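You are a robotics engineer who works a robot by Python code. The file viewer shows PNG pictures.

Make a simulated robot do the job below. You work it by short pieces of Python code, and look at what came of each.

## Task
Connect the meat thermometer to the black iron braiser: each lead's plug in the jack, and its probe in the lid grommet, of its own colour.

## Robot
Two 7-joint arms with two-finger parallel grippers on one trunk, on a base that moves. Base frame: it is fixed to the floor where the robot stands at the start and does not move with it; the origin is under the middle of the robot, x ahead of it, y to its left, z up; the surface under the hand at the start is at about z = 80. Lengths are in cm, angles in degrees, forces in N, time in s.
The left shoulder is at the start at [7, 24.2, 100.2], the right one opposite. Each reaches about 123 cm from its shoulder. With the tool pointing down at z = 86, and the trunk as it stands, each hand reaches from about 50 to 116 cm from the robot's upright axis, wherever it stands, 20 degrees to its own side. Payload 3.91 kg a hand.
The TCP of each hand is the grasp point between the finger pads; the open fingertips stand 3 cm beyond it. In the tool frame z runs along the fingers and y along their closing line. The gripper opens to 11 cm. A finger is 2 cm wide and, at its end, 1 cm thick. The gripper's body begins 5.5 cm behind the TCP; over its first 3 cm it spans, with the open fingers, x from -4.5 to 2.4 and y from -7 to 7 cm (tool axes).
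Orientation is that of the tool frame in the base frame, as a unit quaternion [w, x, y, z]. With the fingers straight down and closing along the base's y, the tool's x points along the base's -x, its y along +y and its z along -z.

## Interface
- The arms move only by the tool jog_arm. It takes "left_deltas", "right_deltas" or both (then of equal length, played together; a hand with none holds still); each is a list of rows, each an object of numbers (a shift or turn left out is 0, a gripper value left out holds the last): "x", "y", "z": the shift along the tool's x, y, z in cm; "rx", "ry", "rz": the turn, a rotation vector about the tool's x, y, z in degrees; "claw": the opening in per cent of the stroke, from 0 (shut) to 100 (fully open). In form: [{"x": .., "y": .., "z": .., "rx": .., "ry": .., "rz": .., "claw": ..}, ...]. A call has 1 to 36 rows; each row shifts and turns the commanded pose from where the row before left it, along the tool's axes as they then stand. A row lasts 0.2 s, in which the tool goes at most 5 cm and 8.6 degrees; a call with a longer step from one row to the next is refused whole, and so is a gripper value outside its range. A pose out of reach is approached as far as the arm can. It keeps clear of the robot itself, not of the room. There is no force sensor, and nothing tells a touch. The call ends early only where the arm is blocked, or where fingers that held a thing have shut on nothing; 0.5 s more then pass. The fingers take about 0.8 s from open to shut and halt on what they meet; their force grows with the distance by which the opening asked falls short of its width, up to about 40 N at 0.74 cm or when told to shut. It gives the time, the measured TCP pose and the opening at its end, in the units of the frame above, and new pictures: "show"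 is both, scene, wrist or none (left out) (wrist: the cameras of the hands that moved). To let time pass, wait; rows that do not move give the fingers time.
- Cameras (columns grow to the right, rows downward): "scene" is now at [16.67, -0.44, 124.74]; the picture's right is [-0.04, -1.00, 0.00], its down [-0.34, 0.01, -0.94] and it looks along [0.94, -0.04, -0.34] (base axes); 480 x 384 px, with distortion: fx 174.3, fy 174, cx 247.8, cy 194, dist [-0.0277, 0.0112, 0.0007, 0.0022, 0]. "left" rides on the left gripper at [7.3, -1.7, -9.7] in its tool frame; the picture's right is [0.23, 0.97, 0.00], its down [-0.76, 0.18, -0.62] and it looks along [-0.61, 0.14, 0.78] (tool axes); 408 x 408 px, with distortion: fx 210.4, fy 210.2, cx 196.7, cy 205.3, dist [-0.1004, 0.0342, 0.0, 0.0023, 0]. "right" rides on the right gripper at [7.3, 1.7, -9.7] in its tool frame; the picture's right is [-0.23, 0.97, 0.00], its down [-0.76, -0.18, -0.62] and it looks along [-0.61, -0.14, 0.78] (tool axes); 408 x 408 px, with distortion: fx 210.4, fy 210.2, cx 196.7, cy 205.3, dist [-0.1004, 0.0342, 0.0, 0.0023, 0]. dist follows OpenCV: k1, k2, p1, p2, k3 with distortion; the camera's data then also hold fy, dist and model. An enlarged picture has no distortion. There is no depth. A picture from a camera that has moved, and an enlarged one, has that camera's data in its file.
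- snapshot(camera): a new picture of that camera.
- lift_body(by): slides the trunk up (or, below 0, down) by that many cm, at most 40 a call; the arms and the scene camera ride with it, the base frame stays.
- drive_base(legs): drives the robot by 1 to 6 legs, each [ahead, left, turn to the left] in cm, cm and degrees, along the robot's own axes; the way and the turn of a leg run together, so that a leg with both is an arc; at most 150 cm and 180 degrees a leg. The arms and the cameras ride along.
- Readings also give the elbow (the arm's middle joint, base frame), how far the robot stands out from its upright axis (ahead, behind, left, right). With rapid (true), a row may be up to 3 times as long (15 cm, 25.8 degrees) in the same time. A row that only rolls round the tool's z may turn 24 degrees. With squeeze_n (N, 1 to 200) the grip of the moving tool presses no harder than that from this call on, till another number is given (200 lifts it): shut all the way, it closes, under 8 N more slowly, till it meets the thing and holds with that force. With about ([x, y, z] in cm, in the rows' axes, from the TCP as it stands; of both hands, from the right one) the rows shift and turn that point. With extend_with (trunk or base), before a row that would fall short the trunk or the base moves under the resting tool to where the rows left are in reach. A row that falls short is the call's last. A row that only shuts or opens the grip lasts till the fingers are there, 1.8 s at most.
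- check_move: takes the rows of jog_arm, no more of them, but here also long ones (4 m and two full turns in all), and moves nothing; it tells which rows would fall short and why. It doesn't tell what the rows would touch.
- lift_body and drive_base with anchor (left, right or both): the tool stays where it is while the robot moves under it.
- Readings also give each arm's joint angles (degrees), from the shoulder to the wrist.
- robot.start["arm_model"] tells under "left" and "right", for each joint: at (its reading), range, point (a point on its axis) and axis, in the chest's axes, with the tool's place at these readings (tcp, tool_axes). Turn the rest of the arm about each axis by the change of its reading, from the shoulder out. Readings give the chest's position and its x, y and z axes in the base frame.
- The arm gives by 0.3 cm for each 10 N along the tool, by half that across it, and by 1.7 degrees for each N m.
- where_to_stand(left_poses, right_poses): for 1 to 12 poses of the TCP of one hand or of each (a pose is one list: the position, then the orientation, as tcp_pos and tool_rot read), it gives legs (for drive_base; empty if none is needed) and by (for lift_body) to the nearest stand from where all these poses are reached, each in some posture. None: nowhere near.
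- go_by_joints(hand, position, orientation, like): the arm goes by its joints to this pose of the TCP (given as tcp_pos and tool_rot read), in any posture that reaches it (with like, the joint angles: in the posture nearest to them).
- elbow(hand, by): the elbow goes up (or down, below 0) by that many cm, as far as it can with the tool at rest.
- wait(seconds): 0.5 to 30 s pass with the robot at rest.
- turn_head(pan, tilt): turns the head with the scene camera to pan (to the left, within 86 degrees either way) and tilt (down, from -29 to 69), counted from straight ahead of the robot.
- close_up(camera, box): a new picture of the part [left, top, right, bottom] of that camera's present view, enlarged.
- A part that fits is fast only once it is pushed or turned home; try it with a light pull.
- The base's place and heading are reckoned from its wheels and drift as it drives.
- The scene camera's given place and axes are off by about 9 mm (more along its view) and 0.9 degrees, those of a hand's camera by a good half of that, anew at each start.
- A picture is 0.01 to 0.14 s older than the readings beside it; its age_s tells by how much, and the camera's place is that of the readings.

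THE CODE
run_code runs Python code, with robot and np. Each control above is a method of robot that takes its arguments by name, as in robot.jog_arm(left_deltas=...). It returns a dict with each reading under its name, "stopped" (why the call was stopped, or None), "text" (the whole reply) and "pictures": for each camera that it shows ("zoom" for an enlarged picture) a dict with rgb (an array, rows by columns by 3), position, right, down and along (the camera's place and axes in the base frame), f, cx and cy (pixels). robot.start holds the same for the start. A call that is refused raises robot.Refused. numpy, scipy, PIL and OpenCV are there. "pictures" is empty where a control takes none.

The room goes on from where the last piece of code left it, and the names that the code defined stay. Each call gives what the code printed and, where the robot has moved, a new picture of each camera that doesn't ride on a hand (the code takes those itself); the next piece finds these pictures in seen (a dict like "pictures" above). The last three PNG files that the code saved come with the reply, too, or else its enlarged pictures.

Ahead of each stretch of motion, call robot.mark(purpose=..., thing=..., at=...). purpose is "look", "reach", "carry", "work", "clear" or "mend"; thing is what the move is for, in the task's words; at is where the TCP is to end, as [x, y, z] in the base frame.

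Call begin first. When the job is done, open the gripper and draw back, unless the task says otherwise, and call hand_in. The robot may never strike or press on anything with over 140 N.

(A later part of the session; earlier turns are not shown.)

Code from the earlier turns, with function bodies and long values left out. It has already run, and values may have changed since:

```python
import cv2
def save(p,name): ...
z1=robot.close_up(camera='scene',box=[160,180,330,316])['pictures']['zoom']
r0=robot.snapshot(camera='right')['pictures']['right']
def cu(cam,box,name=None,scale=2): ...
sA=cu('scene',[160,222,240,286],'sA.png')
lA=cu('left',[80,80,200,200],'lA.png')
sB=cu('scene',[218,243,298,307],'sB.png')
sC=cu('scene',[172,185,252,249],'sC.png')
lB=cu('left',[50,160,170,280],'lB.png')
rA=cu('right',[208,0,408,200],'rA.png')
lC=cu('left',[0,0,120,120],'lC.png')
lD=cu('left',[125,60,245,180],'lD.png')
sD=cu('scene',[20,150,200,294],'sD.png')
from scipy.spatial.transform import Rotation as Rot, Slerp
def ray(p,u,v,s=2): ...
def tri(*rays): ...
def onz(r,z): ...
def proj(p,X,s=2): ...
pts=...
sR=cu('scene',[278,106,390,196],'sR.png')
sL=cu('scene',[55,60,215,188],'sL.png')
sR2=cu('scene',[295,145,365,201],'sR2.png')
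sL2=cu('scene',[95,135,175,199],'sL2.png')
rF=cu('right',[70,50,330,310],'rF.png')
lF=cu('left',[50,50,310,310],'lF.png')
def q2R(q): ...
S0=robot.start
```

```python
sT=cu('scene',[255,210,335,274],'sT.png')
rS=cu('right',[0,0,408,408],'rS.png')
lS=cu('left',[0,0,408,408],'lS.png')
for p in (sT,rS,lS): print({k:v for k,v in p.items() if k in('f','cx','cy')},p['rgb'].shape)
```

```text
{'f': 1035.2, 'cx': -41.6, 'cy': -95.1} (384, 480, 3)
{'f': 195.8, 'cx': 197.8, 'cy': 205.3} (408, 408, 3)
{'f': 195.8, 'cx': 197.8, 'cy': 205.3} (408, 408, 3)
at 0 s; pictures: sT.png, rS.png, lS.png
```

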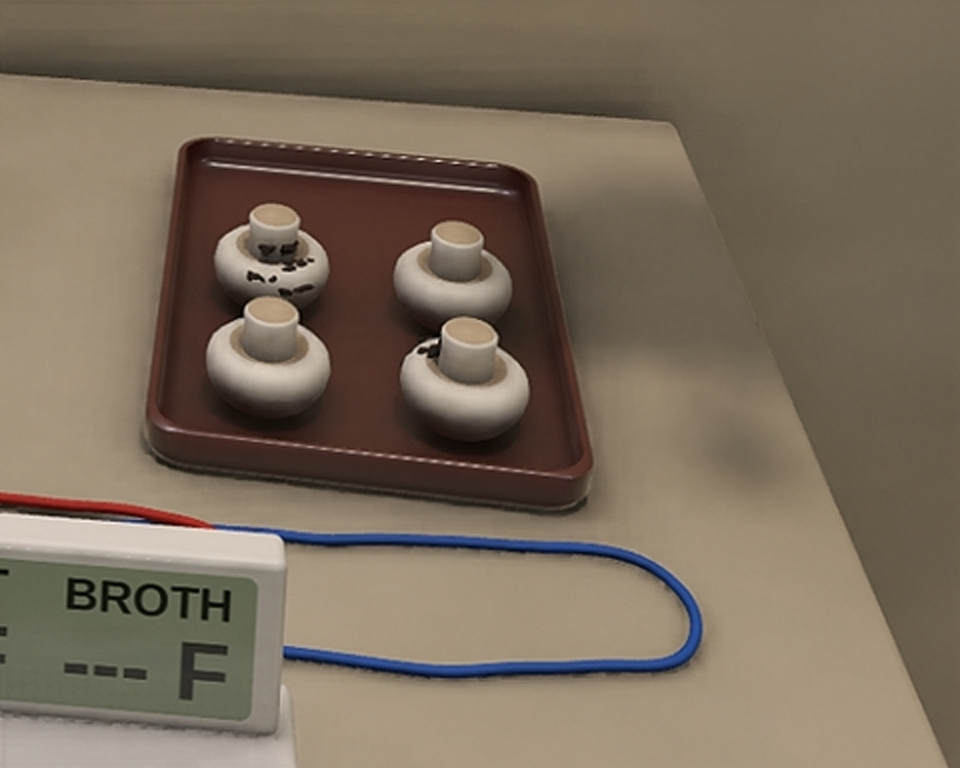

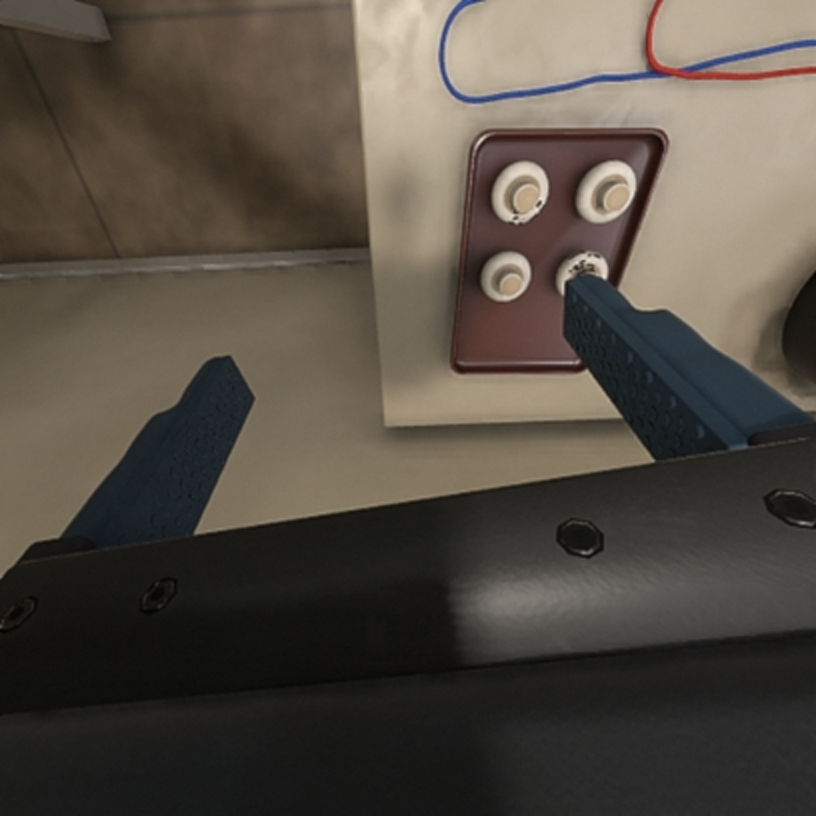

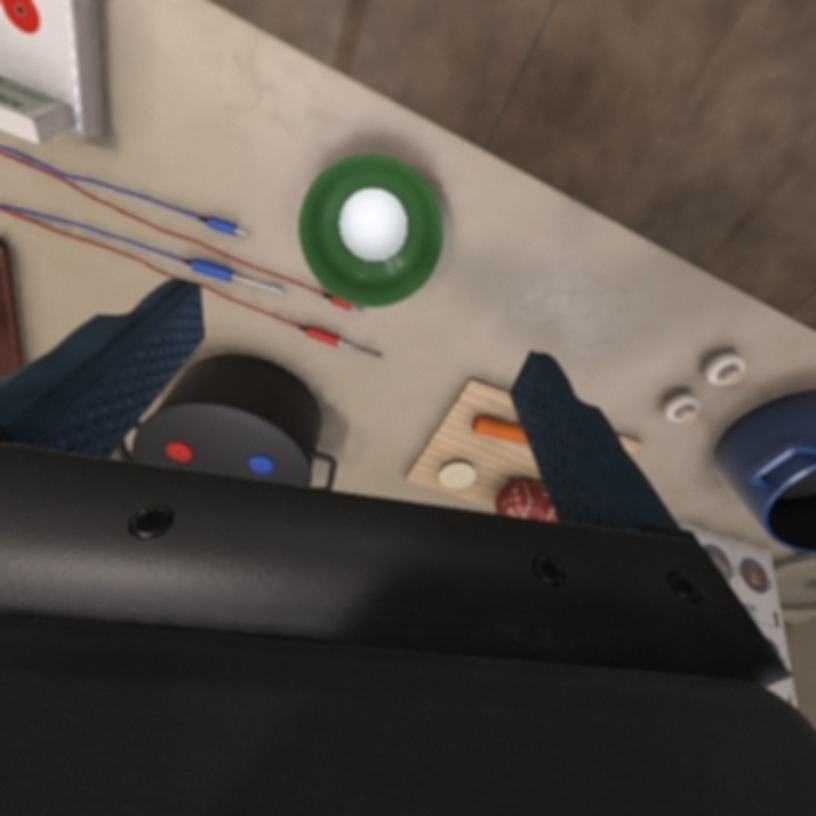

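```python
from scipy.optimize import least_squares
def pose(S,h='right'): return q2R(S[h+'_tool_rot']),np.array(S[h+'_tcp_pos'],float)
OBS=[]  # (cam, pic, name, u, v, sigma, toolpose or None)
def add(cam,p,name,u,v,sig=2.,tp=None): OBS.append((cam,p,name,u,v,sig,tp))
for k,v in pts.items():
    if k=='disp_tl': sg=5
    else: sg=2.
    add('scene',v[0][0],k,v[0][1],v[0][2],sg); add('left',v[1][0],k,v[1][1],v[1][2],sg)
add('scene',sT,'m1',271,310);add('right',rA,'m1',408,403)
add('scene',sT,'m2',470,331);add('right',rA,'m2',225,404)
add('scene',sT,'m3',458,234);add('right',rA,'m3',192,580)
add('scene',sT,'tcorner',672,122,3);add('right',rF,'tcorner',383,515,2)
add('scene',sD,'board1',649,478,2);add('left',lF,'board1',583,438,2)
add('scene',sD,'board2',796,359,2);add('left',lF,'board2',481,596,2)
add('scene',sD,'board3',333,449,2);add('left',lS,'board3',641,443,2)
add('scene',sD,'onion',700,366,2);add('left',lF,'onion',561,592,2)
add('scene',sD,'m5',229,471,2);add('left',lS,'m5',685,412,2)
add('scene',sD,'m6',117,526,2);add('left',lS,'m6',731,372,2)
TR=pose(S0,'right');TL=pose(S0,'left')
for n,u,v in [('f++',257,637),('f+-',669,635),('f--',627,611),('s++',370,294),('s+',451,294),('s-',649,294),('s--',730,294)]: add('scene',sR2,n,u,v,2,TR)
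for n,u,v in [('f++',248,583),('f-+',299,561),('f+-',754,581),('s++',131,152),('s+',237,153),('s-',494,153),('s--',599,154)]: add('scene',sL2,n,u,v,2,TL)
for n,u,v in [('f++',666,287),('f-+',664,372),('f+-',139,403),('f--',179,471),('s+',690,690),('s-',28,780)]: add('right',rF,n,u,v,1.5,TR)
for n,u,v in [('s++',794,508),('s--',16,614)]: add('right',rS,n,u,v,2,TR)
for n,u,v in [('f+-',159,290),('f--',166,374),('f++',675,397),('f-+',643,461),('s-',81,662),('s+',705,739)]: add('left',lF,n,u,v,2,TL)
for n,u,v in [('s++',684,586)]: add('left',lS,n,u,v,2,TL)
CAMS=['scene','left','right']
CAL={c:np.zeros(6) for c in CAMS}
def fix(p,cam,e=None):
    e=CAL[cam] if e is None else e
    R=np.array([p['right'],p['down'],p['along']],float).T
    U,_,Vt=np.linalg.svd(R);R=U@Vt
    q=dict(p);q['position']=np.array(p['position'])+R@e[:3]
    R=R@Rot.from_rotvec(np.radians(e[3:])).as_matrix()
    q['right'],q['down'],q['along']=R.T
    return q
G=np.array([1,5.5,3,2.2,-6.5,2.7,5.0,0.])
def toolpt(n,g):
    sg={'+':1,'-':-1}
    if n[0]=='f': return np.array([g[7]+sg[n[1]]*g[0],sg[n[2]]*g[1],g[2]])
    return np.array([g[3],sg[n[1]]*(g[5] if len(n)==2 else g[6]),g[4]])
W={}
def BA(verbose=True,gs=(0.2,0.3,0.5,1,1,1,1,0.05)):
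    global G
    names=sorted({o[2] for o in OBS if o[6] is None})
    for n in names:
        if n not in W: W[n]=tri(*[ray(fix(o[1],o[0]),o[3],o[4]) for o in OBS if o[2]==n])[0]
    x0=np.concatenate([CAL[c] for c in CAMS]+[G]+[W[n] for n in names])
    def res(x):
        e={c:x[6*i:6*i+6] for i,c in enumerate(CAMS)};g=x[18:26]
        w={n:x[26+3*i:29+3*i] for i,n in enumerate(names)}
        r=[];cache={}
        for cam,p,n,u,v,sg,tp in OBS:
            X=w[n] if tp is None else tp[1]+tp[0]@toolpt(n,g)
            if id(p) not in cache: cache[id(p)]=fix(p,cam,e[cam])
            r+=list((proj(cache[id(p)],X)-[u,v])/sg)
        r+=list(e['scene']/[.6,.6,1.,.6,.6,.6])+list(e['left']/[.35,.35,.55,.35,.35,.35])+list(e['right']/[.35,.35,.55,.35,.35,.35])
        r+=list((g-np.array([1,5.5,3,2.2,-6.5,2.7,5.0,0]))/gs)
        r+=[(w['m1'][2]-w['m2'][2])/.1,(w['m1'][2]-w['m3'][2])/.1,(w['board1'][2]-w['board2'][2])/.15,(w['board1'][2]-w['board3'][2])/.15,(w['gromB'][2]-w['gromR'][2])/.03,(w['redprobe_front'][2]-w['blueprobe_front'][2])/.05,(w['redprobe_front'][2]-w['tcorner'][2]-0.85)/.15]
        return np.array(r)
    sol=least_squares(res,x0,loss='soft_l1',f_scale=2)
    x=sol.x;C=np.linalg.inv(sol.jac.T@sol.jac);sd=np.sqrt(np.diag(C))
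    for i,c in enumerate(CAMS): CAL[c]=x[6*i:6*i+6]; print(c,CAL[c],sd[6*i:6*i+6])
    G=x[18:26];print('G',G,sd[18:26])
    for i,n in enumerate(names):
        W[n]=x[26+3*i:29+3*i]
        if verbose: print(n,W[n],sd[26+3*i:29+3*i])
    r=sol.fun[:2*len(OBS)].reshape(-1,2)
    print('rms',np.sqrt((r**2).mean()),[(o[0],o[2],rr.round(1).tolist()) for o,rr in zip(OBS,r) if np.abs(rr).max()>1.8])
BA()
```

```text
scene [ 0.68 -0.54  1.11  0.65  0.5  -0.32] [0.13 0.29 0.11 0.2  0.1  0.06]
left [ 0.77  0.4   0.91 -0.11 -0.22  0.53] [0.02 0.17 0.23 0.2  0.1  0.09]
right [-0.15  0.18  1.36  0.21  0.43  0.27] [0.02 0.17 0.23 0.22 0.11 0.1 ]
G [ 0.95  5.59  2.89  2.37 -6.5   2.53  4.6   0.02] [0.01 0.02 0.28 0.06 0.28 0.01 0.02 0.05]
blueplug_cable [70.78  7.95 80.4 ] [0.16 0.06 0.32]
blueplug_front [71.16 11.58 80.42] [0.16 0.06 0.32]
blueplug_tip [71.28 12.96 80.4 ] [0.16 0.06 0.32]
blueprobe_cable [75.64  6.   80.51] [0.17 0.06 0.33]
blueprobe_front [76.12 11.06 80.65] [0.16 0.06 0.33]
blueprobe_tip [76.76 16.94 80.58] [0.18 0.06 0.34]
board1 [83.12 41.49 81.21] [0.35 0.25 0.46]
board2 [104.22  37.69  81.2 ] [0.55 0.28 0.47]
board3 [88.57 70.66 81.19] [0.5  0.53 0.47]
disp_tl [65.62 -0.71 87.8 ] [0.16 0.12 0.33]
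gromB [93.06 17.51 92.51] [0.23 0.08 0.33]
gromR [92.88  8.47 92.51] [0.22 0.07 0.33]
jackR [58.07 -2.49 83.33] [0.13 0.07 0.3 ]
m1 [ 80.14 -16.86  84.15] [0.13 0.06 0.3 ]
m2 [ 78.61 -23.48  84.16] [0.12 0.06 0.3 ]
m3 [ 85.03 -24.97  84.14] [0.15 0.06 0.3 ]
m5 [79.83 69.77 84.75] [0.55 0.67 0.55]
m6 [73.25 71.   84.78] [0.42 0.58 0.49]
onion [100.15  45.1   82.69] [0.76 0.42 0.65]
redplug_cable [76.29 21.22 80.31] [0.18 0.07 0.34]
redprobe_cable [80.95 18.92 80.42] [0.2  0.07 0.35]
redprobe_front [81.62 23.92 80.66] [0.19 0.09 0.33]
redprobe_tip [82.7  29.63 80.64] [0.22 0.11 0.37]
tcorner [101.55 -40.28  79.82] [0.3  0.15 0.35]
rms 0.47821999407720545 [('left', 'm5', [2.0, 0.1]), ('left', 'm6', [1.9, 0.3]), ('scene', 'f++', [-2.2, -0.3])]
at 0 s; pictures: none, as the robot has not moved
```

```python
BA(verbose=False,gs=(0.2,0.3,0.08,1,1,1,1,0.05))
for k in W: print(k,W[k])
def R_(cam,p,u,v): return ray(fix(p,cam),u,v)
ZT=W['redprobe_front'][2]-0.85
print('ZT',ZT)
# bowl rim
rim=[R_('left',lD,*a) for a in [(157,350),(400,97),(653,370),(420,624),(230,548),(590,200),(583,540),(230,175)]]+[R_('scene',sA,*a) for a in [(110,258),(220,279),(278,345),(0,275)]]+[R_('scene',sD,*a) for a in [(636,595),(700,522)]]
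def f(x): return [np.linalg.norm(onz(r,x[2])[:2]-x[:2])-x[3] for r in rim]
s=least_squares(f,[66,25,85,8]);print('bowl',s.x,s.fun);BOWL=s.x
print('redplug',[onz(R_('left',lA,*a),ZT+0.7) for a in [(683,504),(645,490),(573,463),(545,452)]])
print('blueplug',[onz(R_('left',lA,*a),ZT+0.7) for a in [(293,243),(244,230),(152,199),(120,188)]])
print('blueplug s',[onz(R_('scene',sA,*a),ZT+0.7) for a in [(513,443),(554,446),(638,449),(670,451)]])
print('blueprobe',[onz(R_('scene',sA,*a),ZT+0.85) for a in [(425,331),(597,339),(718,344),(747,347)]])
print('redprobe',[onz(R_('scene',sA,*a),ZT+0.85) for a in [(110,233),(259,247),(371,257),(398,261)]])
sc=fix(sA,'scene')
for n,px in (('blueplug_front',42),('blueprobe_front',47),('redprobe_front',44)):
    print(n,'depth',(W[n]-sc['position'])@sc['along'], 'dist',np.linalg.norm(W[n]-sc['position']))
def ang(r1,r2): return np.arccos(r1[1]@r2[1])
print('plug dia',ang(R_('scene',sA,598,426),R_('scene',sA,596,469))*np.linalg.norm(W['blueplug_front']-sc['position']))
print('probe dia',ang(R_('scene',sA,660,319),R_('scene',sA,658,365))*np.linalg.norm(W['blueprobe_front']-sc['position']))
zj=W['jackR'][2]
print('jackB',onz(R_('scene',sB,607,473),zj))
print('therm top',[onz(R_('scene',sB,*a),zj) for a in [(163,565),(759,630),(731,290),(238,255)]])
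print('disp top',[onz(R_('scene',sB,*a),87.8) for a in [(255,104),(724,142),(246,135),(726,175)]])
print('disp bottom front',[onz(R_('scene',sB,*a),zj) for a in [(243,297),(718,338)]])
print('pot',[onz(R_('scene',sC,*a),91.3) for a in [(199,275),(729,245),(440,360)]], 'knob',[onz(R_('scene',sC,477,137),z) for z in (94,95,96)])
print('blue cable',[onz(R_('scene',sT,*a),ZT+.2) for a in [(285,650),(680,660),(697,625),(600,550),(220,527)]])
print('red cable',[onz(R_('right',rA,*a),ZT+.2) for a in [(495,0),(472,100),(520,150),(815,143)]])
print('tray',[onz(R_('scene',sT,*a),ZT) for a in [(150,462),(585,510)]])
print('table edge',[onz(R_('scene',z1,a[0]*2,a[1]*2),ZT) for a in [(0,325),(440,378)]])
```

```text
scene [ 0.68 -0.47  1.14  0.63  0.5  -0.33] [0.13 0.19 0.07 0.19 0.1  0.06]
left [ 0.77  0.34  0.99 -0.1  -0.22  0.53] [0.02 0.07 0.08 0.19 0.1  0.09]
right [-0.15  0.12  1.44  0.22  0.43  0.27] [0.02 0.08 0.08 0.21 0.11 0.1 ]
G [ 0.95  5.59  2.99  2.37 -6.41  2.53  4.6   0.01] [0.01 0.02 0.08 0.06 0.08 0.01 0.02 0.05]
rms 0.4781613895723713 [('left', 'm5', [2.0, 0.1]), ('left', 'm6', [1.9, 0.3]), ('scene', 'f++', [-2.2, -0.3])]
blueplug_cable [70.78  7.95 80.31]
blueplug_front [71.15 11.58 80.32]
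blueplug_tip [71.28 12.96 80.3 ]
blueprobe_cable [75.63  6.   80.41]
blueprobe_front [76.11 11.06 80.55]
blueprobe_tip [76.76 16.94 80.48]
board1 [83.11 41.49 81.1 ]
board2 [104.21  37.69  81.09]
board3 [88.56 70.66 81.09]
disp_tl [65.62 -0.71 87.7 ]
gromB [93.06 17.51 92.41]
gromR [92.88  8.47 92.41]
jackR [58.07 -2.49 83.24]
m1 [ 80.14 -16.86  84.05]
m2 [ 78.61 -23.48  84.07]
m3 [ 85.03 -24.97  84.04]
m5 [79.83 69.78 84.65]
m6 [73.25 71.   84.68]
onion [100.15  45.1   82.59]
redplug_cable [76.29 21.22 80.21]
redprobe_cable [80.95 18.92 80.32]
redprobe_front [81.62 23.92 80.56]
redprobe_tip [82.7  29.63 80.54]
tcorner [101.55 -40.28  79.72]
ZT 79.70773941459336
bowl [67.67 25.59 85.28  6.76] [ 0.01  0.06  0.07  0.03  0.18 -0.04 -0.17 -0.1  -0.02 -0.17  0.02  0.05  0.04  0.03]
redplug [array([77.  , 26.14, 80.41]), array([76.78, 24.77, 80.41]), array([76.35, 22.24, 80.41]), array([76.17, 21.27, 80.41])]
blueplug [array([71.21, 13.03, 80.41]), array([71.15, 11.58, 80.41]), array([70.85,  8.9 , 80.41]), array([70.75,  7.99, 80.41])]
blueplug s [array([71.19, 12.89, 80.41]), array([71.01, 11.58, 80.41]), array([70.78,  8.94, 80.41]), array([70.65,  7.93, 80.41])]
blueprobe [array([76.66, 16.9 , 80.56]), array([76.03, 11.05, 80.56]), array([75.63,  6.97, 80.56]), array([75.44,  5.98, 80.56])]
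redprobe [array([82.69, 29.61, 80.56]), array([81.65, 23.97, 80.56]), array([80.91, 19.82, 80.56]), array([80.64, 18.8 , 80.56])]
blueplug_front depth 64.38288146755697 dist 70.56142171674628
blueprobe_front depth 69.00266897200427 dist 74.15341531511847
redprobe_front depth 73.5942500783574 dist 81.54350013936055
plug dia 1.2669471250148752
probe dia 1.4775931121523604
jackB [56.96 -9.42 83.24]
therm top [array([54.71,  1.47, 83.24]), array([ 52.45, -12.2 ,  83.24]), array([ 63.01, -13.85,  83.24]), array([64.86, -0.19, 83.24])]
disp top [array([65.57, -0.71, 87.8 ]), array([ 63.52, -13.45,  87.8 ]), array([64.27, -0.47, 87.8 ]), array([ 62.21, -13.22,  87.8 ])]
disp bottom front [array([63.24, -0.34, 83.24]), array([ 61.27, -13.11,  83.24])]
pot [array([93.68, 23.04, 91.3 ]), array([96.13,  2.34, 91.3 ]), array([85.89, 12.35, 91.3 ])] knob [array([101.83,  13.25,  94.  ]), array([99.1 , 12.78, 95.  ]), array([96.37, 12.32, 96.  ])]
blue cable [array([ 68.14, -15.05,  79.91]), array([ 67.28, -26.93,  79.91]), array([ 68.75, -28.05,  79.91]), array([ 72.28, -26.28,  79.91]), array([ 73.84, -14.12,  79.91])]
red cable [array([ 69.66, -13.52,  79.91]), array([ 72.04, -13.86,  79.91]), array([ 73.81, -11.99,  79.91]), array([75.98, -1.82, 79.91])]
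tray [array([ 77.58, -12.37,  79.71]), array([ 74.52, -26.61,  79.71])]
table edge [array([56.72, 22.68, 79.71]), array([ 49.41, -20.98,  79.71])]
at 0 s; pictures: none, as the robot has not moved
```

```python
ZT=79.74
def Rpick(psi,a=45):
    p,a=np.radians([psi,a]);h=np.array([np.cos(p),np.sin(p),0]);u=np.array([0,0,1.])
    z=h*np.sin(a)-u*np.cos(a);x=h*np.cos(a)+u*np.sin(a)
    return np.array([x,np.cross(z,x),z]).T
def Rins(psi,a=45):
    p,a=np.radians([psi,a]);h=np.array([np.cos(p),np.sin(p),0]);u=np.array([0,0,1.])
    z=h*np.cos(a)-u*np.sin(a);x=-h*np.sin(a)-u*np.cos(a)
    return np.array([x,np.cross(z,x),z]).T
CORNER=np.array([-0.97,0,3.0])
def at(R,X,ref=CORNER): return R,np.array(X,float)-R@ref
def rows_of(P0,poses,claws=None):
    rows=[];R,t=P0
    for i,(R2,t2) in enumerate(poses):
        d=R.T@(t2-t);r=np.degrees(Rot.from_matrix(R.T@R2).as_rotvec())
        row=dict(zip(['x','y','z','rx','ry','rz'],[round(float(v),4) for v in list(d)+list(r)]))
        if claws is not None and claws[i] is not None: row['claw']=round(float(claws[i]),2)
        rows.append(row);R,t=R2,t2
    return rows
from scipy.interpolate import BSpline
def sm(x): x=np.clip(x,0,1);return x*x*(3-2*x)
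def ramp(x,e=0.2):
    x=np.clip(x,0,1);v=1/(1-e)
    return np.where(x<e,v*x*x/(2*e),np.where(x>1-e,1-v*(1-x)**2/(2*e),v*(x-e/2)))
def path(P0,P1,via=(),ref=CORNER,rs=(0,1),vmax=4.0,wmax=8.2,e=0.15,nmin=3):
    c=np.array([P0[1]+P0[0]@ref]+[np.array(v,float) for v in via]+[P1[1]+P1[0]@ref])
    k=min(3,len(c)-1);kn=np.r_[[0]*k,np.linspace(0,1,len(c)-k+1),[1]*k]
    B=BSpline(kn,c,k)
    rv=Rot.from_matrix(P0[0].T@P1[0]).as_rotvec()
    def P(s):
        R=P0[0]@Rot.from_rotvec(rv*float(ramp((s-rs[0])/(rs[1]-rs[0])))).as_matrix()
        return R,B(s)-R@ref
    ss=np.linspace(0,1,401);Ps=[P(s) for s in ss]
    cost=[0]+[((np.linalg.norm(b[1]-a[1])/vmax)**4+(np.degrees(Rot.from_matrix(a[0].T@b[0]).magnitude())/wmax)**4)**.25+1e-9 for a,b in zip(Ps,Ps[1:])]
    cum=np.cumsum(cost);N=max(nmin,int(np.ceil(cum[-1]/(1-e))))
    return [P(np.interp(cum[-1]*float(ramp((i+1)/N,e)),cum,ss)) for i in range(N)]
# simple clearance model
def boxpts(x,y,z,st=0.7):
    g=[np.linspace(a,b,max(2,int((b-a)/st)+1)) for a,b in (x,y,z)]
    return np.array(np.meshgrid(*g)).reshape(3,-1).T
def handpts(gap):
    h=gap/2
    d={'finger':np.vstack([boxpts((-1,1),(h,h+1),(0,3)),boxpts((-1,1),(-h-1,-h),(0,3)),boxpts((-1,1),(h,h+1.5),(-5.5,0.4)),boxpts((-1,1),(-h-1.5,-h),(-5.5,0.4))]),
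       'body':np.vstack([boxpts((-4.5,2.4),(-5.8,5.8),(-8.5,-5.5)),boxpts((-2.5,2.5),(-5.8,5.8),(-10.6,-8.5)),boxpts((-4.5,3.6),(-3.6,3.6),(-16,-8.5))]),
       'cam':boxpts((6,10.5),(0,4),(-13.5,-8.5)),'wrist':boxpts((-4.5,4.5),(-4.5,4.5),(-23.5,-14.5),1.5)}
    return d
def dbox(X,c,hs,yaw):
    q=np.abs((X-c)@Rot.from_euler('z',yaw,degrees=True).as_matrix())-hs
    return np.linalg.norm(np.maximum(q,0),axis=1)+np.minimum(q.max(1),0)
def dcyl(X,c,r,z):
    q=np.c_[np.linalg.norm(X[:,:2]-c,axis=1)-r,X[:,2]-z]
    return np.linalg.norm(np.maximum(q,0),axis=1)+np.minimum(q.max(1),0)
OB={'table':lambda X:X[:,2]-ZT,
 'bowl':lambda X:dcyl(X,BOWL[:2],BOWL[3],BOWL[2]),
 'therm':lambda X:dbox(X,np.array([58.8,-6.2,81.5]),np.array([5.4,7,1.75]),-9),
 'disp':lambda X:dbox(X,np.array([63.5,-6.9,85.5]),np.array([1.2,6.55,2.3]),-9),
 'pot':lambda X:np.minimum(dcyl(X,np.array([96,12.9]),10.5,92.2),dcyl(X,np.array([96.3,12.7]),2.2,96.2)),
 'tray':lambda X:dbox(X,np.array([86,-21.6,82]),np.array([10.5,7.5,2.2]),-11),
 'lefthand':lambda X:dbox(X,np.array([61,26,126]),np.array([8,7.2,14]),0)}
def clear(poses,gap,extra=None):
    out={}
    for i,(R,t) in enumerate(poses):
        hp=handpts(gap if np.isscalar(gap) else gap[i])
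        if extra is not None: hp['held']=extra
        for hn,X in hp.items():
            Y=X@R.T+t
            for on,f in OB.items():
                d=f(Y).min()
                if on not in out or d<out[on][0]: out[on]=(round(float(d),2),hn,i)
    return out
S=S0
P0=pose(S)
bf=np.array([71.13,11.58]);bd=np.array([0.1,0.995])
gB=np.r_[bf-1.9*bd,ZT+0.12]
Pg=at(Rpick(84.3),gB);Ppre=at(Rpick(84.3),gB+[0,0,3])
print('blue plug',clear([Pg],2.6))
Pr=at(Rpick(80.3),[76.8-1.9*.168,24.77-1.9*.986,ZT+.12]);print('red plug',clear([Pr],2.6))
for psi in (0,30,45,55):
    Pi=at(Rins(psi),[56.96,-9.42,83.24+1.9],np.array([-0.6,0,2.65]))
    print(psi,clear([Pi],3))
    seq=[Ppre,Pg,at(Rpick(84.3),gB+[0,0,6])]
    seq+=path(seq[-1],(Pi[0],Pi[1]+[0,0,5]),vmax=10,wmax=20)+[Pi]
    print(robot.check_move(right_deltas=rows_of(P0,seq))['text'])
```

```text
blue plug {'table': (0.1, 'finger', 0), 'bowl': (7.57, 'finger', 0), 'therm': (1.38, 'body', 0), 'disp': (0.06, 'body', 0), 'pot': (10.49, 'body', 0), 'tray': (9.24, 'wrist', 0), 'lefthand': (17.76, 'cam', 0)}
red plug {'table': (0.1, 'finger', 0), 'bowl': (-0.22, 'finger', 0), 'therm': (11.8, 'wrist', 0), 'disp': (8.8, 'wrist', 0), 'pot': (4.62, 'body', 0), 'tray': (17.96, 'wrist', 0), 'lefthand': (13.69, 'wrist', 0)}
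0 {'table': (4.02, 'finger', 0), 'bowl': (26.85, 'body', 0), 'therm': (0.51, 'finger', 0), 'disp': (3.95, 'finger', 0), 'pot': (32.81, 'finger', 0), 'tray': (19.36, 'finger', 0), 'lefthand': (26.72, 'wrist', 0)}
right hand would fall short: row 11, 12 (row 11: joint 4 at its end (1 is at the shoulder); short by 1.9 cm and 3.0 degrees; the last pose is in reach with the trunk moved by -15.0 cm; with extend_with the robot looks for a place from which the rows are in reach)
30 {'table': (4.02, 'finger', 0), 'bowl': (27.79, 'finger', 0), 'therm': (0.51, 'finger', 0), 'disp': (2.88, 'finger', 0), 'pot': (33.96, 'finger', 0), 'tray': (18.32, 'finger', 0), 'lefthand': (30.63, 'body', 0)}
right hand would fall short: row 12, 13 (row 12: joint 4 at its end (1 is at the shoulder); short by 2.6 cm and 5.0 degrees; the last pose is in reach with the trunk moved by -15.0 cm; with extend_with the robot looks for a place from which the rows are in reach)
45 {'table': (4.02, 'finger', 0), 'bowl': (28.27, 'finger', 0), 'therm': (0.51, 'finger', 0), 'disp': (2.53, 'finger', 0), 'pot': (33.36, 'finger', 0), 'tray': (17.99, 'finger', 0), 'lefthand': (32.1, 'body', 0)}
right hand would fall short: row 13, 14 (row 13: joint 4 at its end (1 is at the shoulder); short by 0.4 cm and 1.0 degrees; the last pose is in reach with the trunk moved by -10.0 cm; with extend_with the robot looks for a place from which the rows are in reach)
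55 {'table': (4.02, 'finger', 0), 'bowl': (28.65, 'finger', 0), 'therm': (0.51, 'finger', 0), 'disp': (2.39, 'finger', 0), 'pot': (32.97, 'finger', 0), 'tray': (17.86, 'finger', 0), 'lefthand': (33.03, 'body', 0)}
every row is in reach
at 0 s; pictures: scene
```

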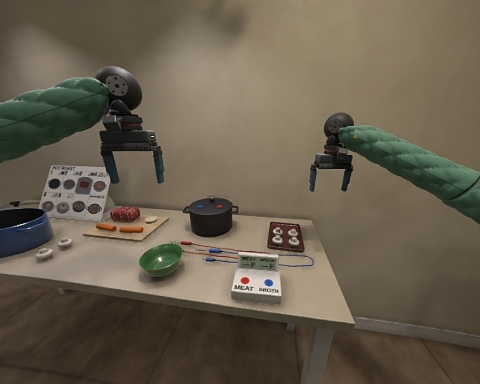

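```python
AM=robot.start['arm_model']['right']
def FK(q,S):
    Rm=np.eye(3);tm=np.zeros(3);P=[]
    for i in range(7):
        p=np.array(AM['point'][i]);a=np.array(AM['axis'][i]);a=a/np.linalg.norm(a)
        P.append(Rm@p+tm)
        r=Rot.from_rotvec(a*np.radians(q[i]-AM['at'][i])).as_matrix()
        tm=tm+Rm@(p-r@p);Rm=Rm@r
    C=np.array(S['chest axes']).T;c=np.array(S['chest position'])
    return C@Rm@np.array(AM['tool_axes']).T, C@(Rm@np.array(AM['tcp'])+tm)+c, np.array(P)@C.T+c
q0=np.array(S0['right_joint angles'])
print(FK(q0,S0))
def IK(P,q,S,ez=None):
    def f(x):
        R,t,J=FK(x,S)
        r=np.r_[t-P[1],np.degrees(Rot.from_matrix(R.T@P[0]).as_rotvec()),(x-q)*0.003]
        return r if ez is None else np.r_[r,(J[3][2]-ez)*0.1]
    return least_squares(f,q).x
def follow(poses,q,S,ez=None):
    Q=[]
    for P in poses: q=IK(P,q,S,ez);Q.append(q)
    return np.array(Q)
pa=path(P0,Ppre,via=[[72,0,100],[71,9,90]])
for ez in (None,85,100,115):
    Q=follow(pa[::2]+[Pg],q0,S0,ez);print('ez',ez,'pick',Q[-1],FK(Q[-1],S0)[2][3])
    for psi in (45,60,75):
        Pi=at(Rins(psi),[56.96,-9.42,83.24+1.9],np.array([-0.6,0,2.65]))
        Q2=follow(path(Pg,Pi,via=[[71,9,95],[57,-9,95]],wmax=20,vmax=10),Q[-1],S0,ez)
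        print('  ',psi,Q2[-1],FK(Q2[-1],S0)[2][3],'max q4',Q2[:,3].max())
```

```text
(array([[-1.  , -0.  ,  0.01],
       [-0.  ,  1.  , -0.  ],
       [-0.01, -0.  , -1.  ]]), array([ 76.15, -33.26, 108.76]), array([[  7.02, -15.49, 100.1 ],
       [  7.02, -24.15, 100.11],
       [ 17.14, -36.78, 101.29],
       [ 43.27, -64.06, 105.71],
       [ 55.5 , -55.99, 113.08],
       [ 75.99, -33.24, 127.75],
       [ 76.03, -33.25, 122.26]]))
ez None pick [ 72.85  33.76 -73.6  110.59 -92.24  56.85 -12.45] [ 52.18 -51.23  87.25]
   45 [  82.5    60.85  -81.95  144.51 -121.51   59.61 -134.11] [ 36.39 -69.58  96.76] max q4 144.50558242147306
   60 [  76.29   62.72  -74.95  140.78 -106.75   53.84 -158.75] [ 34.43 -70.57  94.41] max q4 140.779316344585
   75 [  68.31   61.68  -65.64  136.17  -90.89   55.82 -183.56] [ 34.2  -70.15  90.94] max q4 136.17118765469243
ez 85 pick [ 69.83  32.92 -69.88 110.59 -93.91  59.71 -12.63] [ 51.85 -50.61  84.99]
   45 [  58.97   56.06  -56.05  144.51 -121.16   71.59 -142.1 ] [ 36.16 -67.29  84.99] max q4 144.5063805104996
   60 [  56.99   58.04  -53.18  140.78 -107.64   64.65 -162.63] [ 34.36 -68.45  84.99] max q4 140.7805442680052
   75 [  56.74   58.17  -52.21  136.17  -92.97   63.04 -183.84] [ 34.2  -68.55  84.99] max q4 136.17249822770782
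ez 100 pick [ 90.24  35.23 -94.7  110.59 -81.91  41.39 -13.49] [ 53.33 -52.32  99.99]
   45 [  89.76   61.1   -89.85  144.51 -121.95   56.4  -131.77] [ 36.41 -69.7   99.99] max q4 144.50542206173256
   60 [  89.74   63.53  -89.81  140.78 -106.62   47.58 -156.32] [ 34.45 -70.9   99.98] max q4 140.77860578787494
   75 [  89.74   63.84  -89.79  136.17  -87.46   45.12 -183.76] [ 34.2  -71.05  99.99] max q4 136.16891598368122
ez 115 pick [ 110.03   30.12 -119.05  110.58  -60.72   23.59  -24.62] [ 53.12 -48.48 114.98]
   45 [ 120.63   56.13 -123.71  144.51 -126.99   41.66 -118.46] [ 36.22 -67.33 114.98] max q4 144.50625688460332
   60 [ 122.6    58.12 -126.54  140.78 -108.79   30.54 -147.73] [ 34.41 -68.49 114.99] max q4 140.778406775374
   75 [ 122.85   58.26 -127.5   136.17  -78.98   27.31 -187.33] [ 34.25 -68.59 114.99] max q4 136.1655046166173
at 0 s; pictures: none, as the robot has not moved
```

```python
def dbowl(X):
    zz=np.linspace(0,1,30);prof=np.c_[4.3+(BOWL[3]-4.3)*np.sqrt(zz),ZT+zz*(BOWL[2]-ZT)]
    r=np.linalg.norm(X[:,:2]-BOWL[:2],axis=1)
    return np.sqrt(np.maximum(r[:,None]-prof[:,0],0)**2+(X[:,2:3]-prof[:,1])**2).min(1)
OB['bowl']=dbowl
for a in (40,42,45):
    print(a,clear([at(Rpick(84.3,a),gB)],2.6))
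print(clear([Pr],2.6))
A1=41
Ppre=at(Rpick(84.3,A1),gB+[0,0,2.6])
pa=path(P0,Ppre,via=[[73,-5,101],[70.9,9.7,92]],rs=(0,0.85))
claws=[100+(25-100)*float(sm((i+1)/(len(pa)*0.8))) for i in range(len(pa))]
print(len(pa),clear(pa,[c*.11 for c in claws]))
print(robot.check_move(right_deltas=rows_of(P0,pa,claws))['text'])
```

```text
40 {'table': (0.1, 'finger', 0), 'bowl': (8.23, 'finger', 0), 'therm': (2.16, 'body', 0), 'disp': (0.59, 'body', 0), 'pot': (10.18, 'body', 0), 'tray': (10.65, 'wrist', 0), 'lefthand': (16.41, 'cam', 0)}
42 {'table': (0.1, 'finger', 0), 'bowl': (8.26, 'finger', 0), 'therm': (1.84, 'body', 0), 'disp': (0.36, 'body', 0), 'pot': (10.3, 'body', 0), 'tray': (10.08, 'wrist', 0), 'lefthand': (16.93, 'cam', 0)}
45 {'table': (0.1, 'finger', 0), 'bowl': (8.31, 'finger', 0), 'therm': (1.38, 'body', 0), 'disp': (0.06, 'body', 0), 'pot': (10.49, 'body', 0), 'tray': (9.24, 'wrist', 0), 'lefthand': (17.76, 'cam', 0)}
{'table': (0.1, 'finger', 0), 'bowl': (0.31, 'finger', 0), 'therm': (11.8, 'wrist', 0), 'disp': (8.8, 'wrist', 0), 'pot': (4.62, 'body', 0), 'tray': (17.96, 'wrist', 0), 'lefthand': (13.69, 'wrist', 0)}
20 {'table': (2.7, 'finger', 19), 'bowl': (7.54, 'finger', 18), 'therm': (3.88, 'body', 19), 'disp': (1.07, 'body', 19), 'pot': (10.24, 'body', 19), 'tray': (12.17, 'wrist', 19), 'lefthand': (12.27, 'cam', 15)}
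every row is in reach
at 0 s; pictures: scene
```

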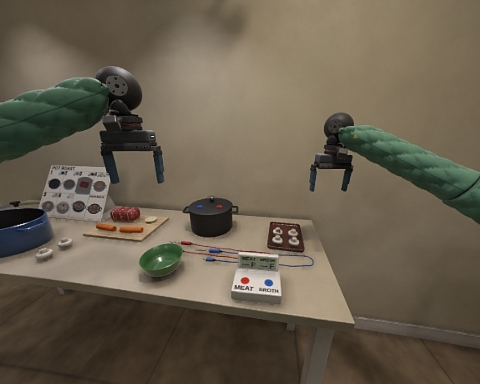

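```python
CMD=P0
def show(S):
    print('t',S['time'],'stopped',S['stopped'],'tcp',S['right_tcp_pos'],'gap',S['right_finger_gap'],'q',S['right_joint angles'],'elbow',S['right_elbow'],'chest',S['chest position'])
def go(poses,claws=None,**kw):
    global S,CMD
    S=robot.jog_arm(right_deltas=rows_of(CMD,poses,claws),**kw)
    CMD=poses[-1];show(S)
    R,t=pose(S);print('err',t-CMD[1],np.degrees(Rot.from_matrix(R@CMD[0].T).as_rotvec()))
    if S['stopped'] or 'short' in S['text']: print(S['text'])
    return S
def mark(purpose,thing,P): robot.mark(purpose=purpose,thing=thing,at=[round(float(v),2) for v in P[1]])
mark('reach',"blue lead's plug",at(Rpick(84.3,A1),gB))
go(pa,claws)
S1=S
r1=robot.snapshot(camera='right')['pictures']['right'];save(cv2.resize(r1['rgb'],None,fx=2,fy=2,interpolation=cv2.INTER_CUBIC),'r1.png')
def cuat(cam,X,w,name=None):
    p=robot.snapshot(camera=cam)['pictures'][cam]
    u,v=proj(fix(p,cam),X,1);H,Wd=p['rgb'].shape[:2];h=w*H/Wd
    u=np.clip(u,w/2,Wd-w/2);v=np.clip(v,h/2,H-h/2)
    return cu(cam,[u-w/2,v-h/2,u+w/2,v+h/2],name)
r1z=cuat('right',[71,10.5,81.5],120,'r1z.png')
s1z=cuat('scene',[70,5,85],80,'s1z.png')
```

```text
t 5.1 stopped None tcp [70.67, 8.41, 85.39] gap 2.8 q [94.8, 34.5, -95.4, 111.6, -80.9, 45.3, -10.7] elbow [53.68, -52.02, 103.75] chest [0.87, 0.27, 100.19]
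err [-0.15 -0.05  0.03] [-0.08 -0.    0.16]
at 5 s; pictures: scene, r1.png, r1z.png, s1z.png
```

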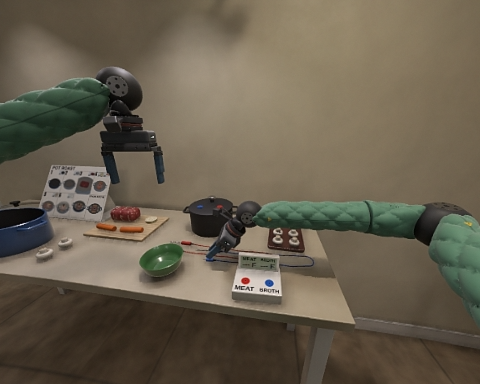

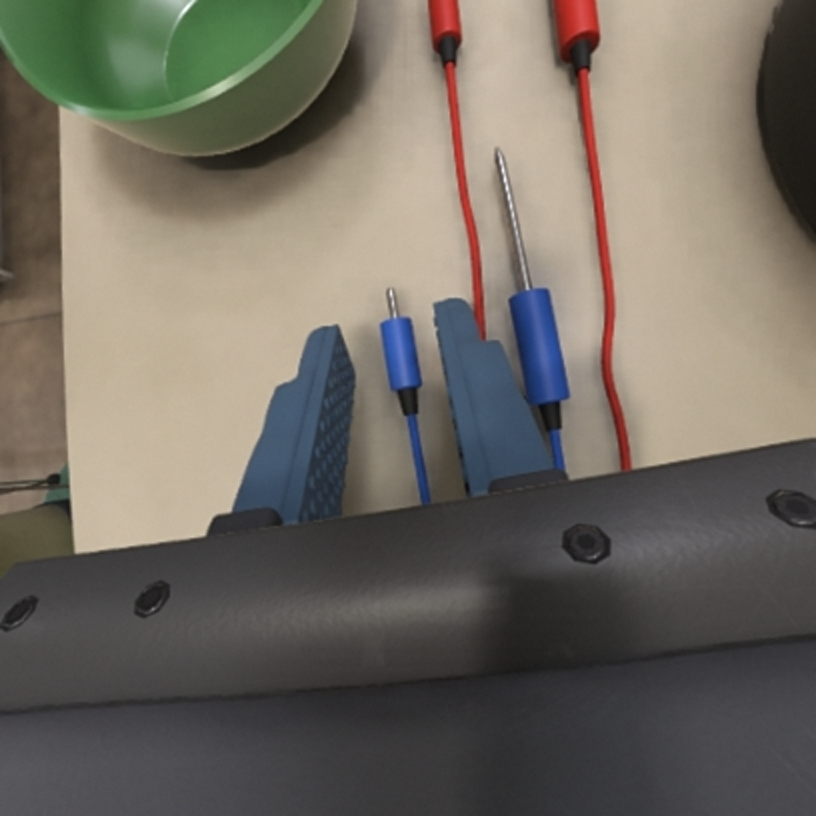

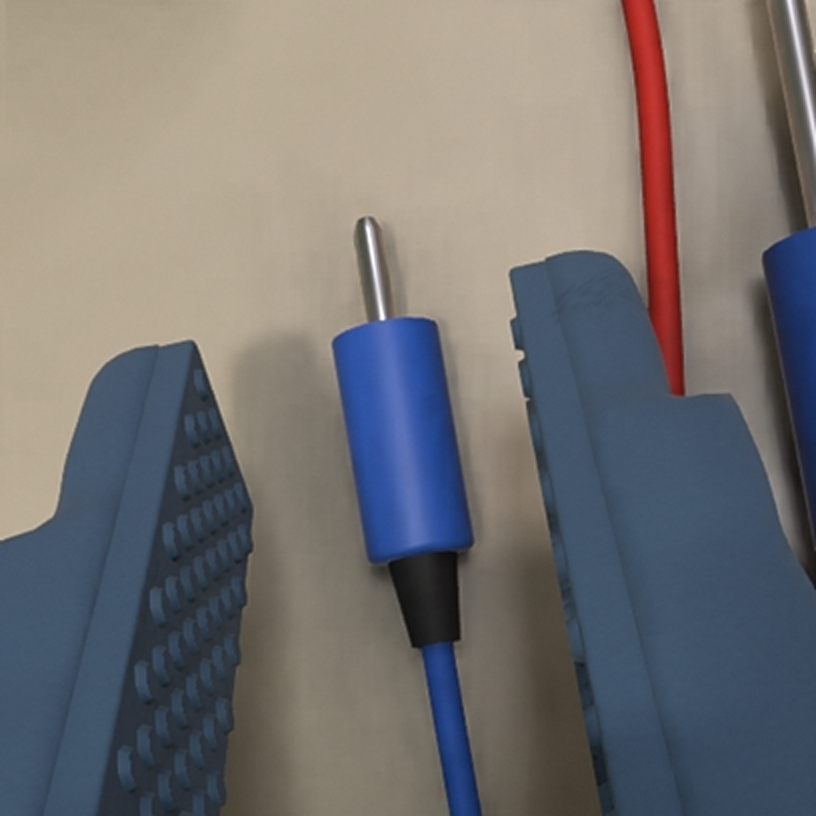

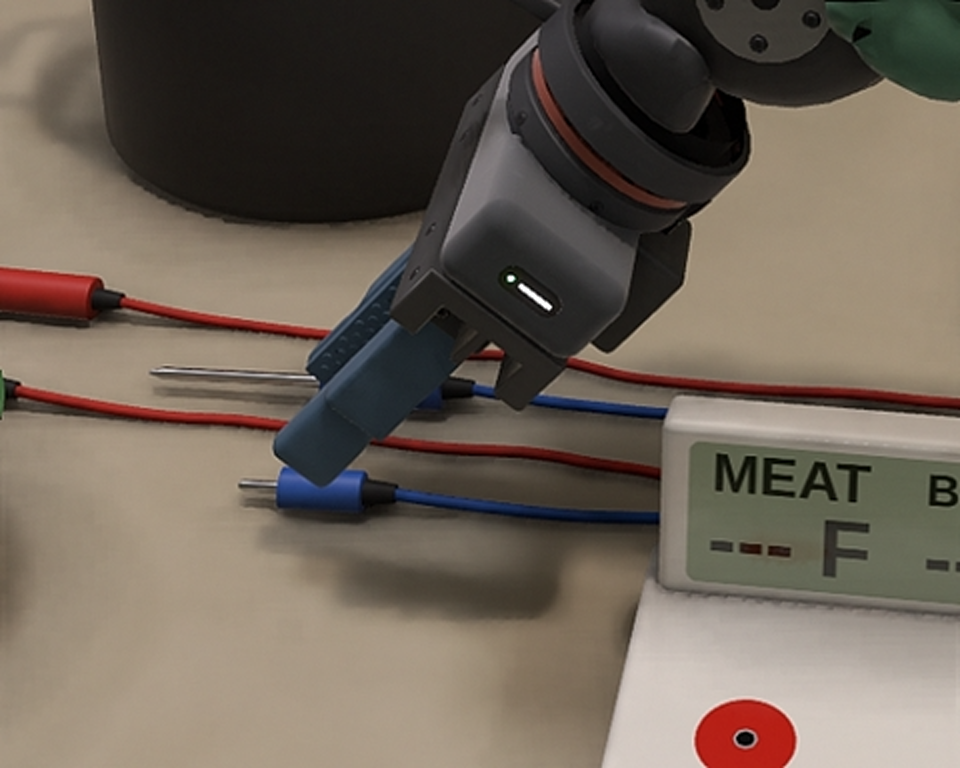

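```python
_tp=toolpt
def toolpt(n,g):
    if '@' in n:
        m,gap=n.split('@');X=_tp(m,g).copy();X[1]-=np.sign(X[1])*(11-float(gap))/2;return X
    return _tp(n,g)
T1=pose(S1)
def pred(cam,p,names,tp=None):
    for n in names:
        X=W[n] if n in W else tp[1]+tp[0]@toolpt(n,G)
        print(cam,n,proj(fix(p,cam),X))
pred('right',r1z,['blueplug_tip','blueplug_cable','f++@2.8','f+-@2.8','f--@2.8'],T1)
pred('right',r1,['blueprobe_tip','blueprobe_cable','redplug_cable','redprobe_cable'],T1)
pred('scene',s1z,['blueplug_tip','blueplug_cable','blueprobe_tip','jackR','f++@2.8','f+-@2.8','f--@2.8','s--','s-','s+','s++'],T1)
l1=cuat('left',[71,10,82],80,'l1.png')
pred('left',l1,['blueplug_tip','blueplug_cable','blueprobe_tip','f++@2.8','f+-@2.8','f--@2.8','f-+@2.8'],T1)
r1b=cu('right',[195,0,335,140],'r1b.png')
pred('right',r1b,['blueprobe_tip','redplug_cable','redprobe_cable'],T1)
```

```text
right blueplug_tip [386.39 226.88]
right blueplug_cable [463.32 650.95]
right f++@2.8 [515.49 275.19]
right f+-@2.8 [198.41 345.42]
right f--@2.8 [255.75 511.83]
right blueprobe_tip [502.83 151.95]
right blueprobe_cable [562.03 432.13]
right redplug_cable [458.86  69.7 ]
right redprobe_cable [591.13  76.25]
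scene blueplug_tip [237.41 485.91]
scene blueplug_cable [396.44 493.18]
scene blueprobe_tip [149.78 372.44]
scene jackR [744.95 738.04]
scene f++@2.8 [301.26 369.06]
scene f+-@2.8 [274.61 432.3 ]
scene f--@2.8 [324.61 468.43]
scene s-- [407.3  271.63]
scene s- [423.44 228.1 ]
scene s+ [458.61 133.31]
scene s++ [471.53  98.5 ]
left blueplug_tip [594.2  445.68]
left blueplug_cable [348.17 365.31]
left blueprobe_tip [769.71 731.07]
left f++@2.8 [442.49 526.6 ]
left f+-@2.8 [449.05 373.93]
left f--@2.8 [395.61 334.3 ]
left f-+@2.8 [391.54 486.05]
right blueprobe_tip [322.47 452.79]
right redplug_cable [204.39 210.57]
right redprobe_cable [576.67 222.04]
at 5 s; pictures: l1.png, r1b.png
```

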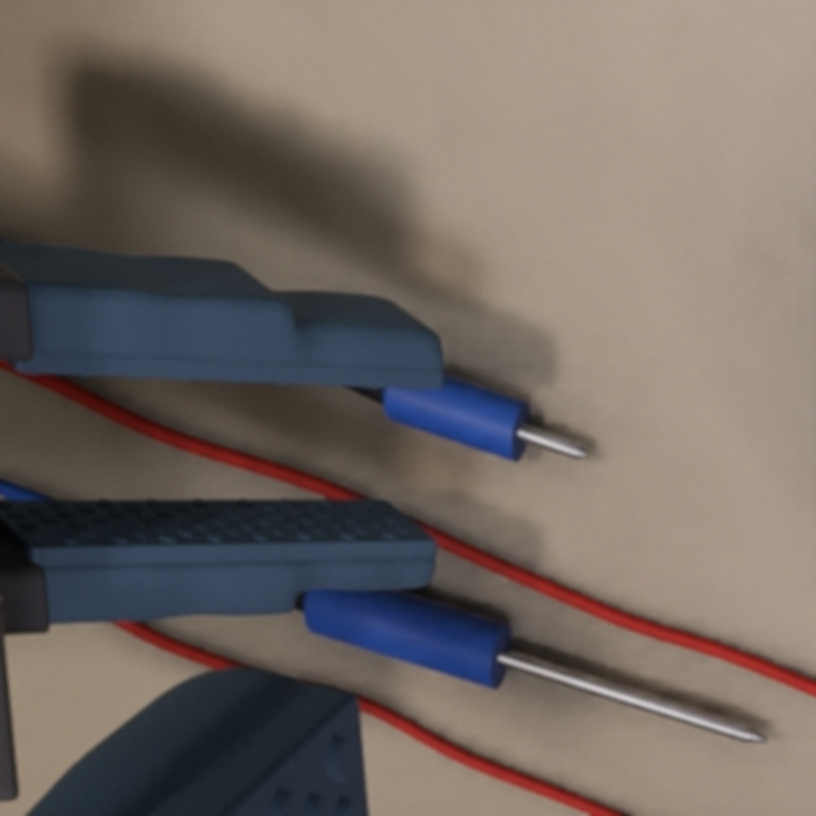

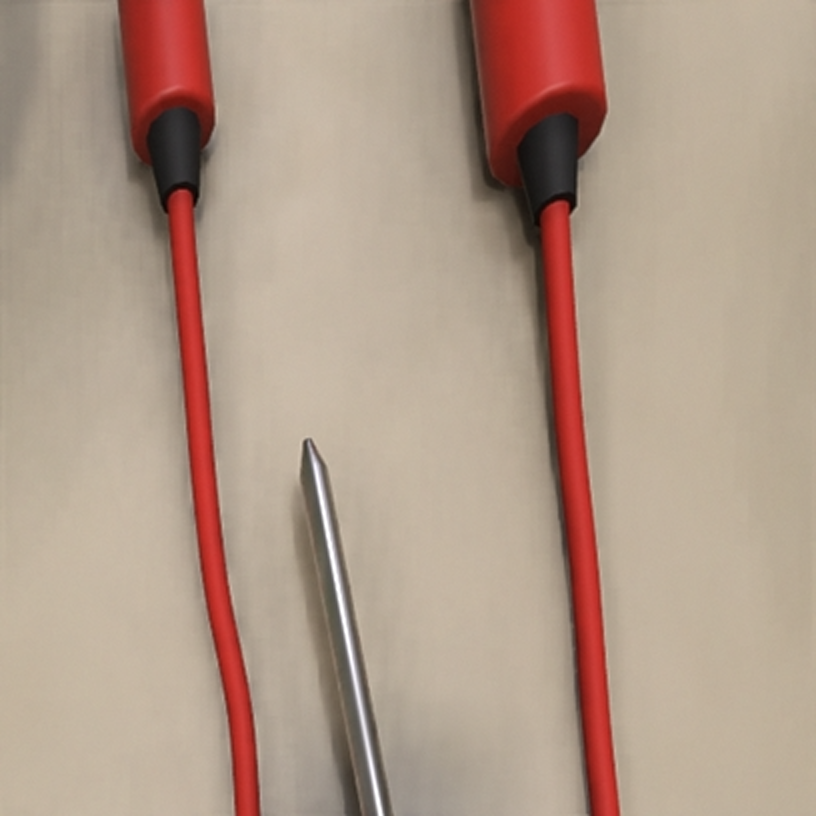

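```python
def cpose(p):
    R=np.array([p['right'],p['down'],p['along']],float).T;U,_,Vt=np.linalg.svd(R);return U@Vt,np.array(p['position'],float)
def mul(A,B): return A[0]@B[0],A[0]@B[1]+A[1]
def inv(A): return A[0].T,-A[0].T@A[1]
def E(e): return Rot.from_rotvec(np.radians(e[3:])).as_matrix(),np.array(e[:3])
for T,p in ((TR,r0),(TR,rF),(T1,r1),(T1,r1z)):
    M=mul(inv(T),cpose(p));print(M[1].round(3),np.degrees(Rot.from_matrix(M[0]).as_rotvec()))
print(cpose(sA)[1],cpose(s1z)[1],cpose(lA)[1],cpose(l1)[1],S1['left_tcp_pos'],S1['robot x, y, heading'])
```

```text
[ 7.33  1.79 -9.88] [-27.53 -34.58  98.78]
[ 7.33  1.79 -9.88] [-27.53 -34.58  98.78]
[ 7.33  1.74 -9.87] [-27.41 -34.44  98.86]
[ 7.33  1.74 -9.87] [-27.41 -34.44  98.86]
[ 16.67  -0.44 124.74] [ 16.71  -0.24 124.81] [ 56.38  24.54 124.84] [ 56.52  24.66 124.81] [63.85, 26.24, 115.07] [0.35, 0.12, -0.1]
at 5 s; pictures: none, as the robot has not moved
```

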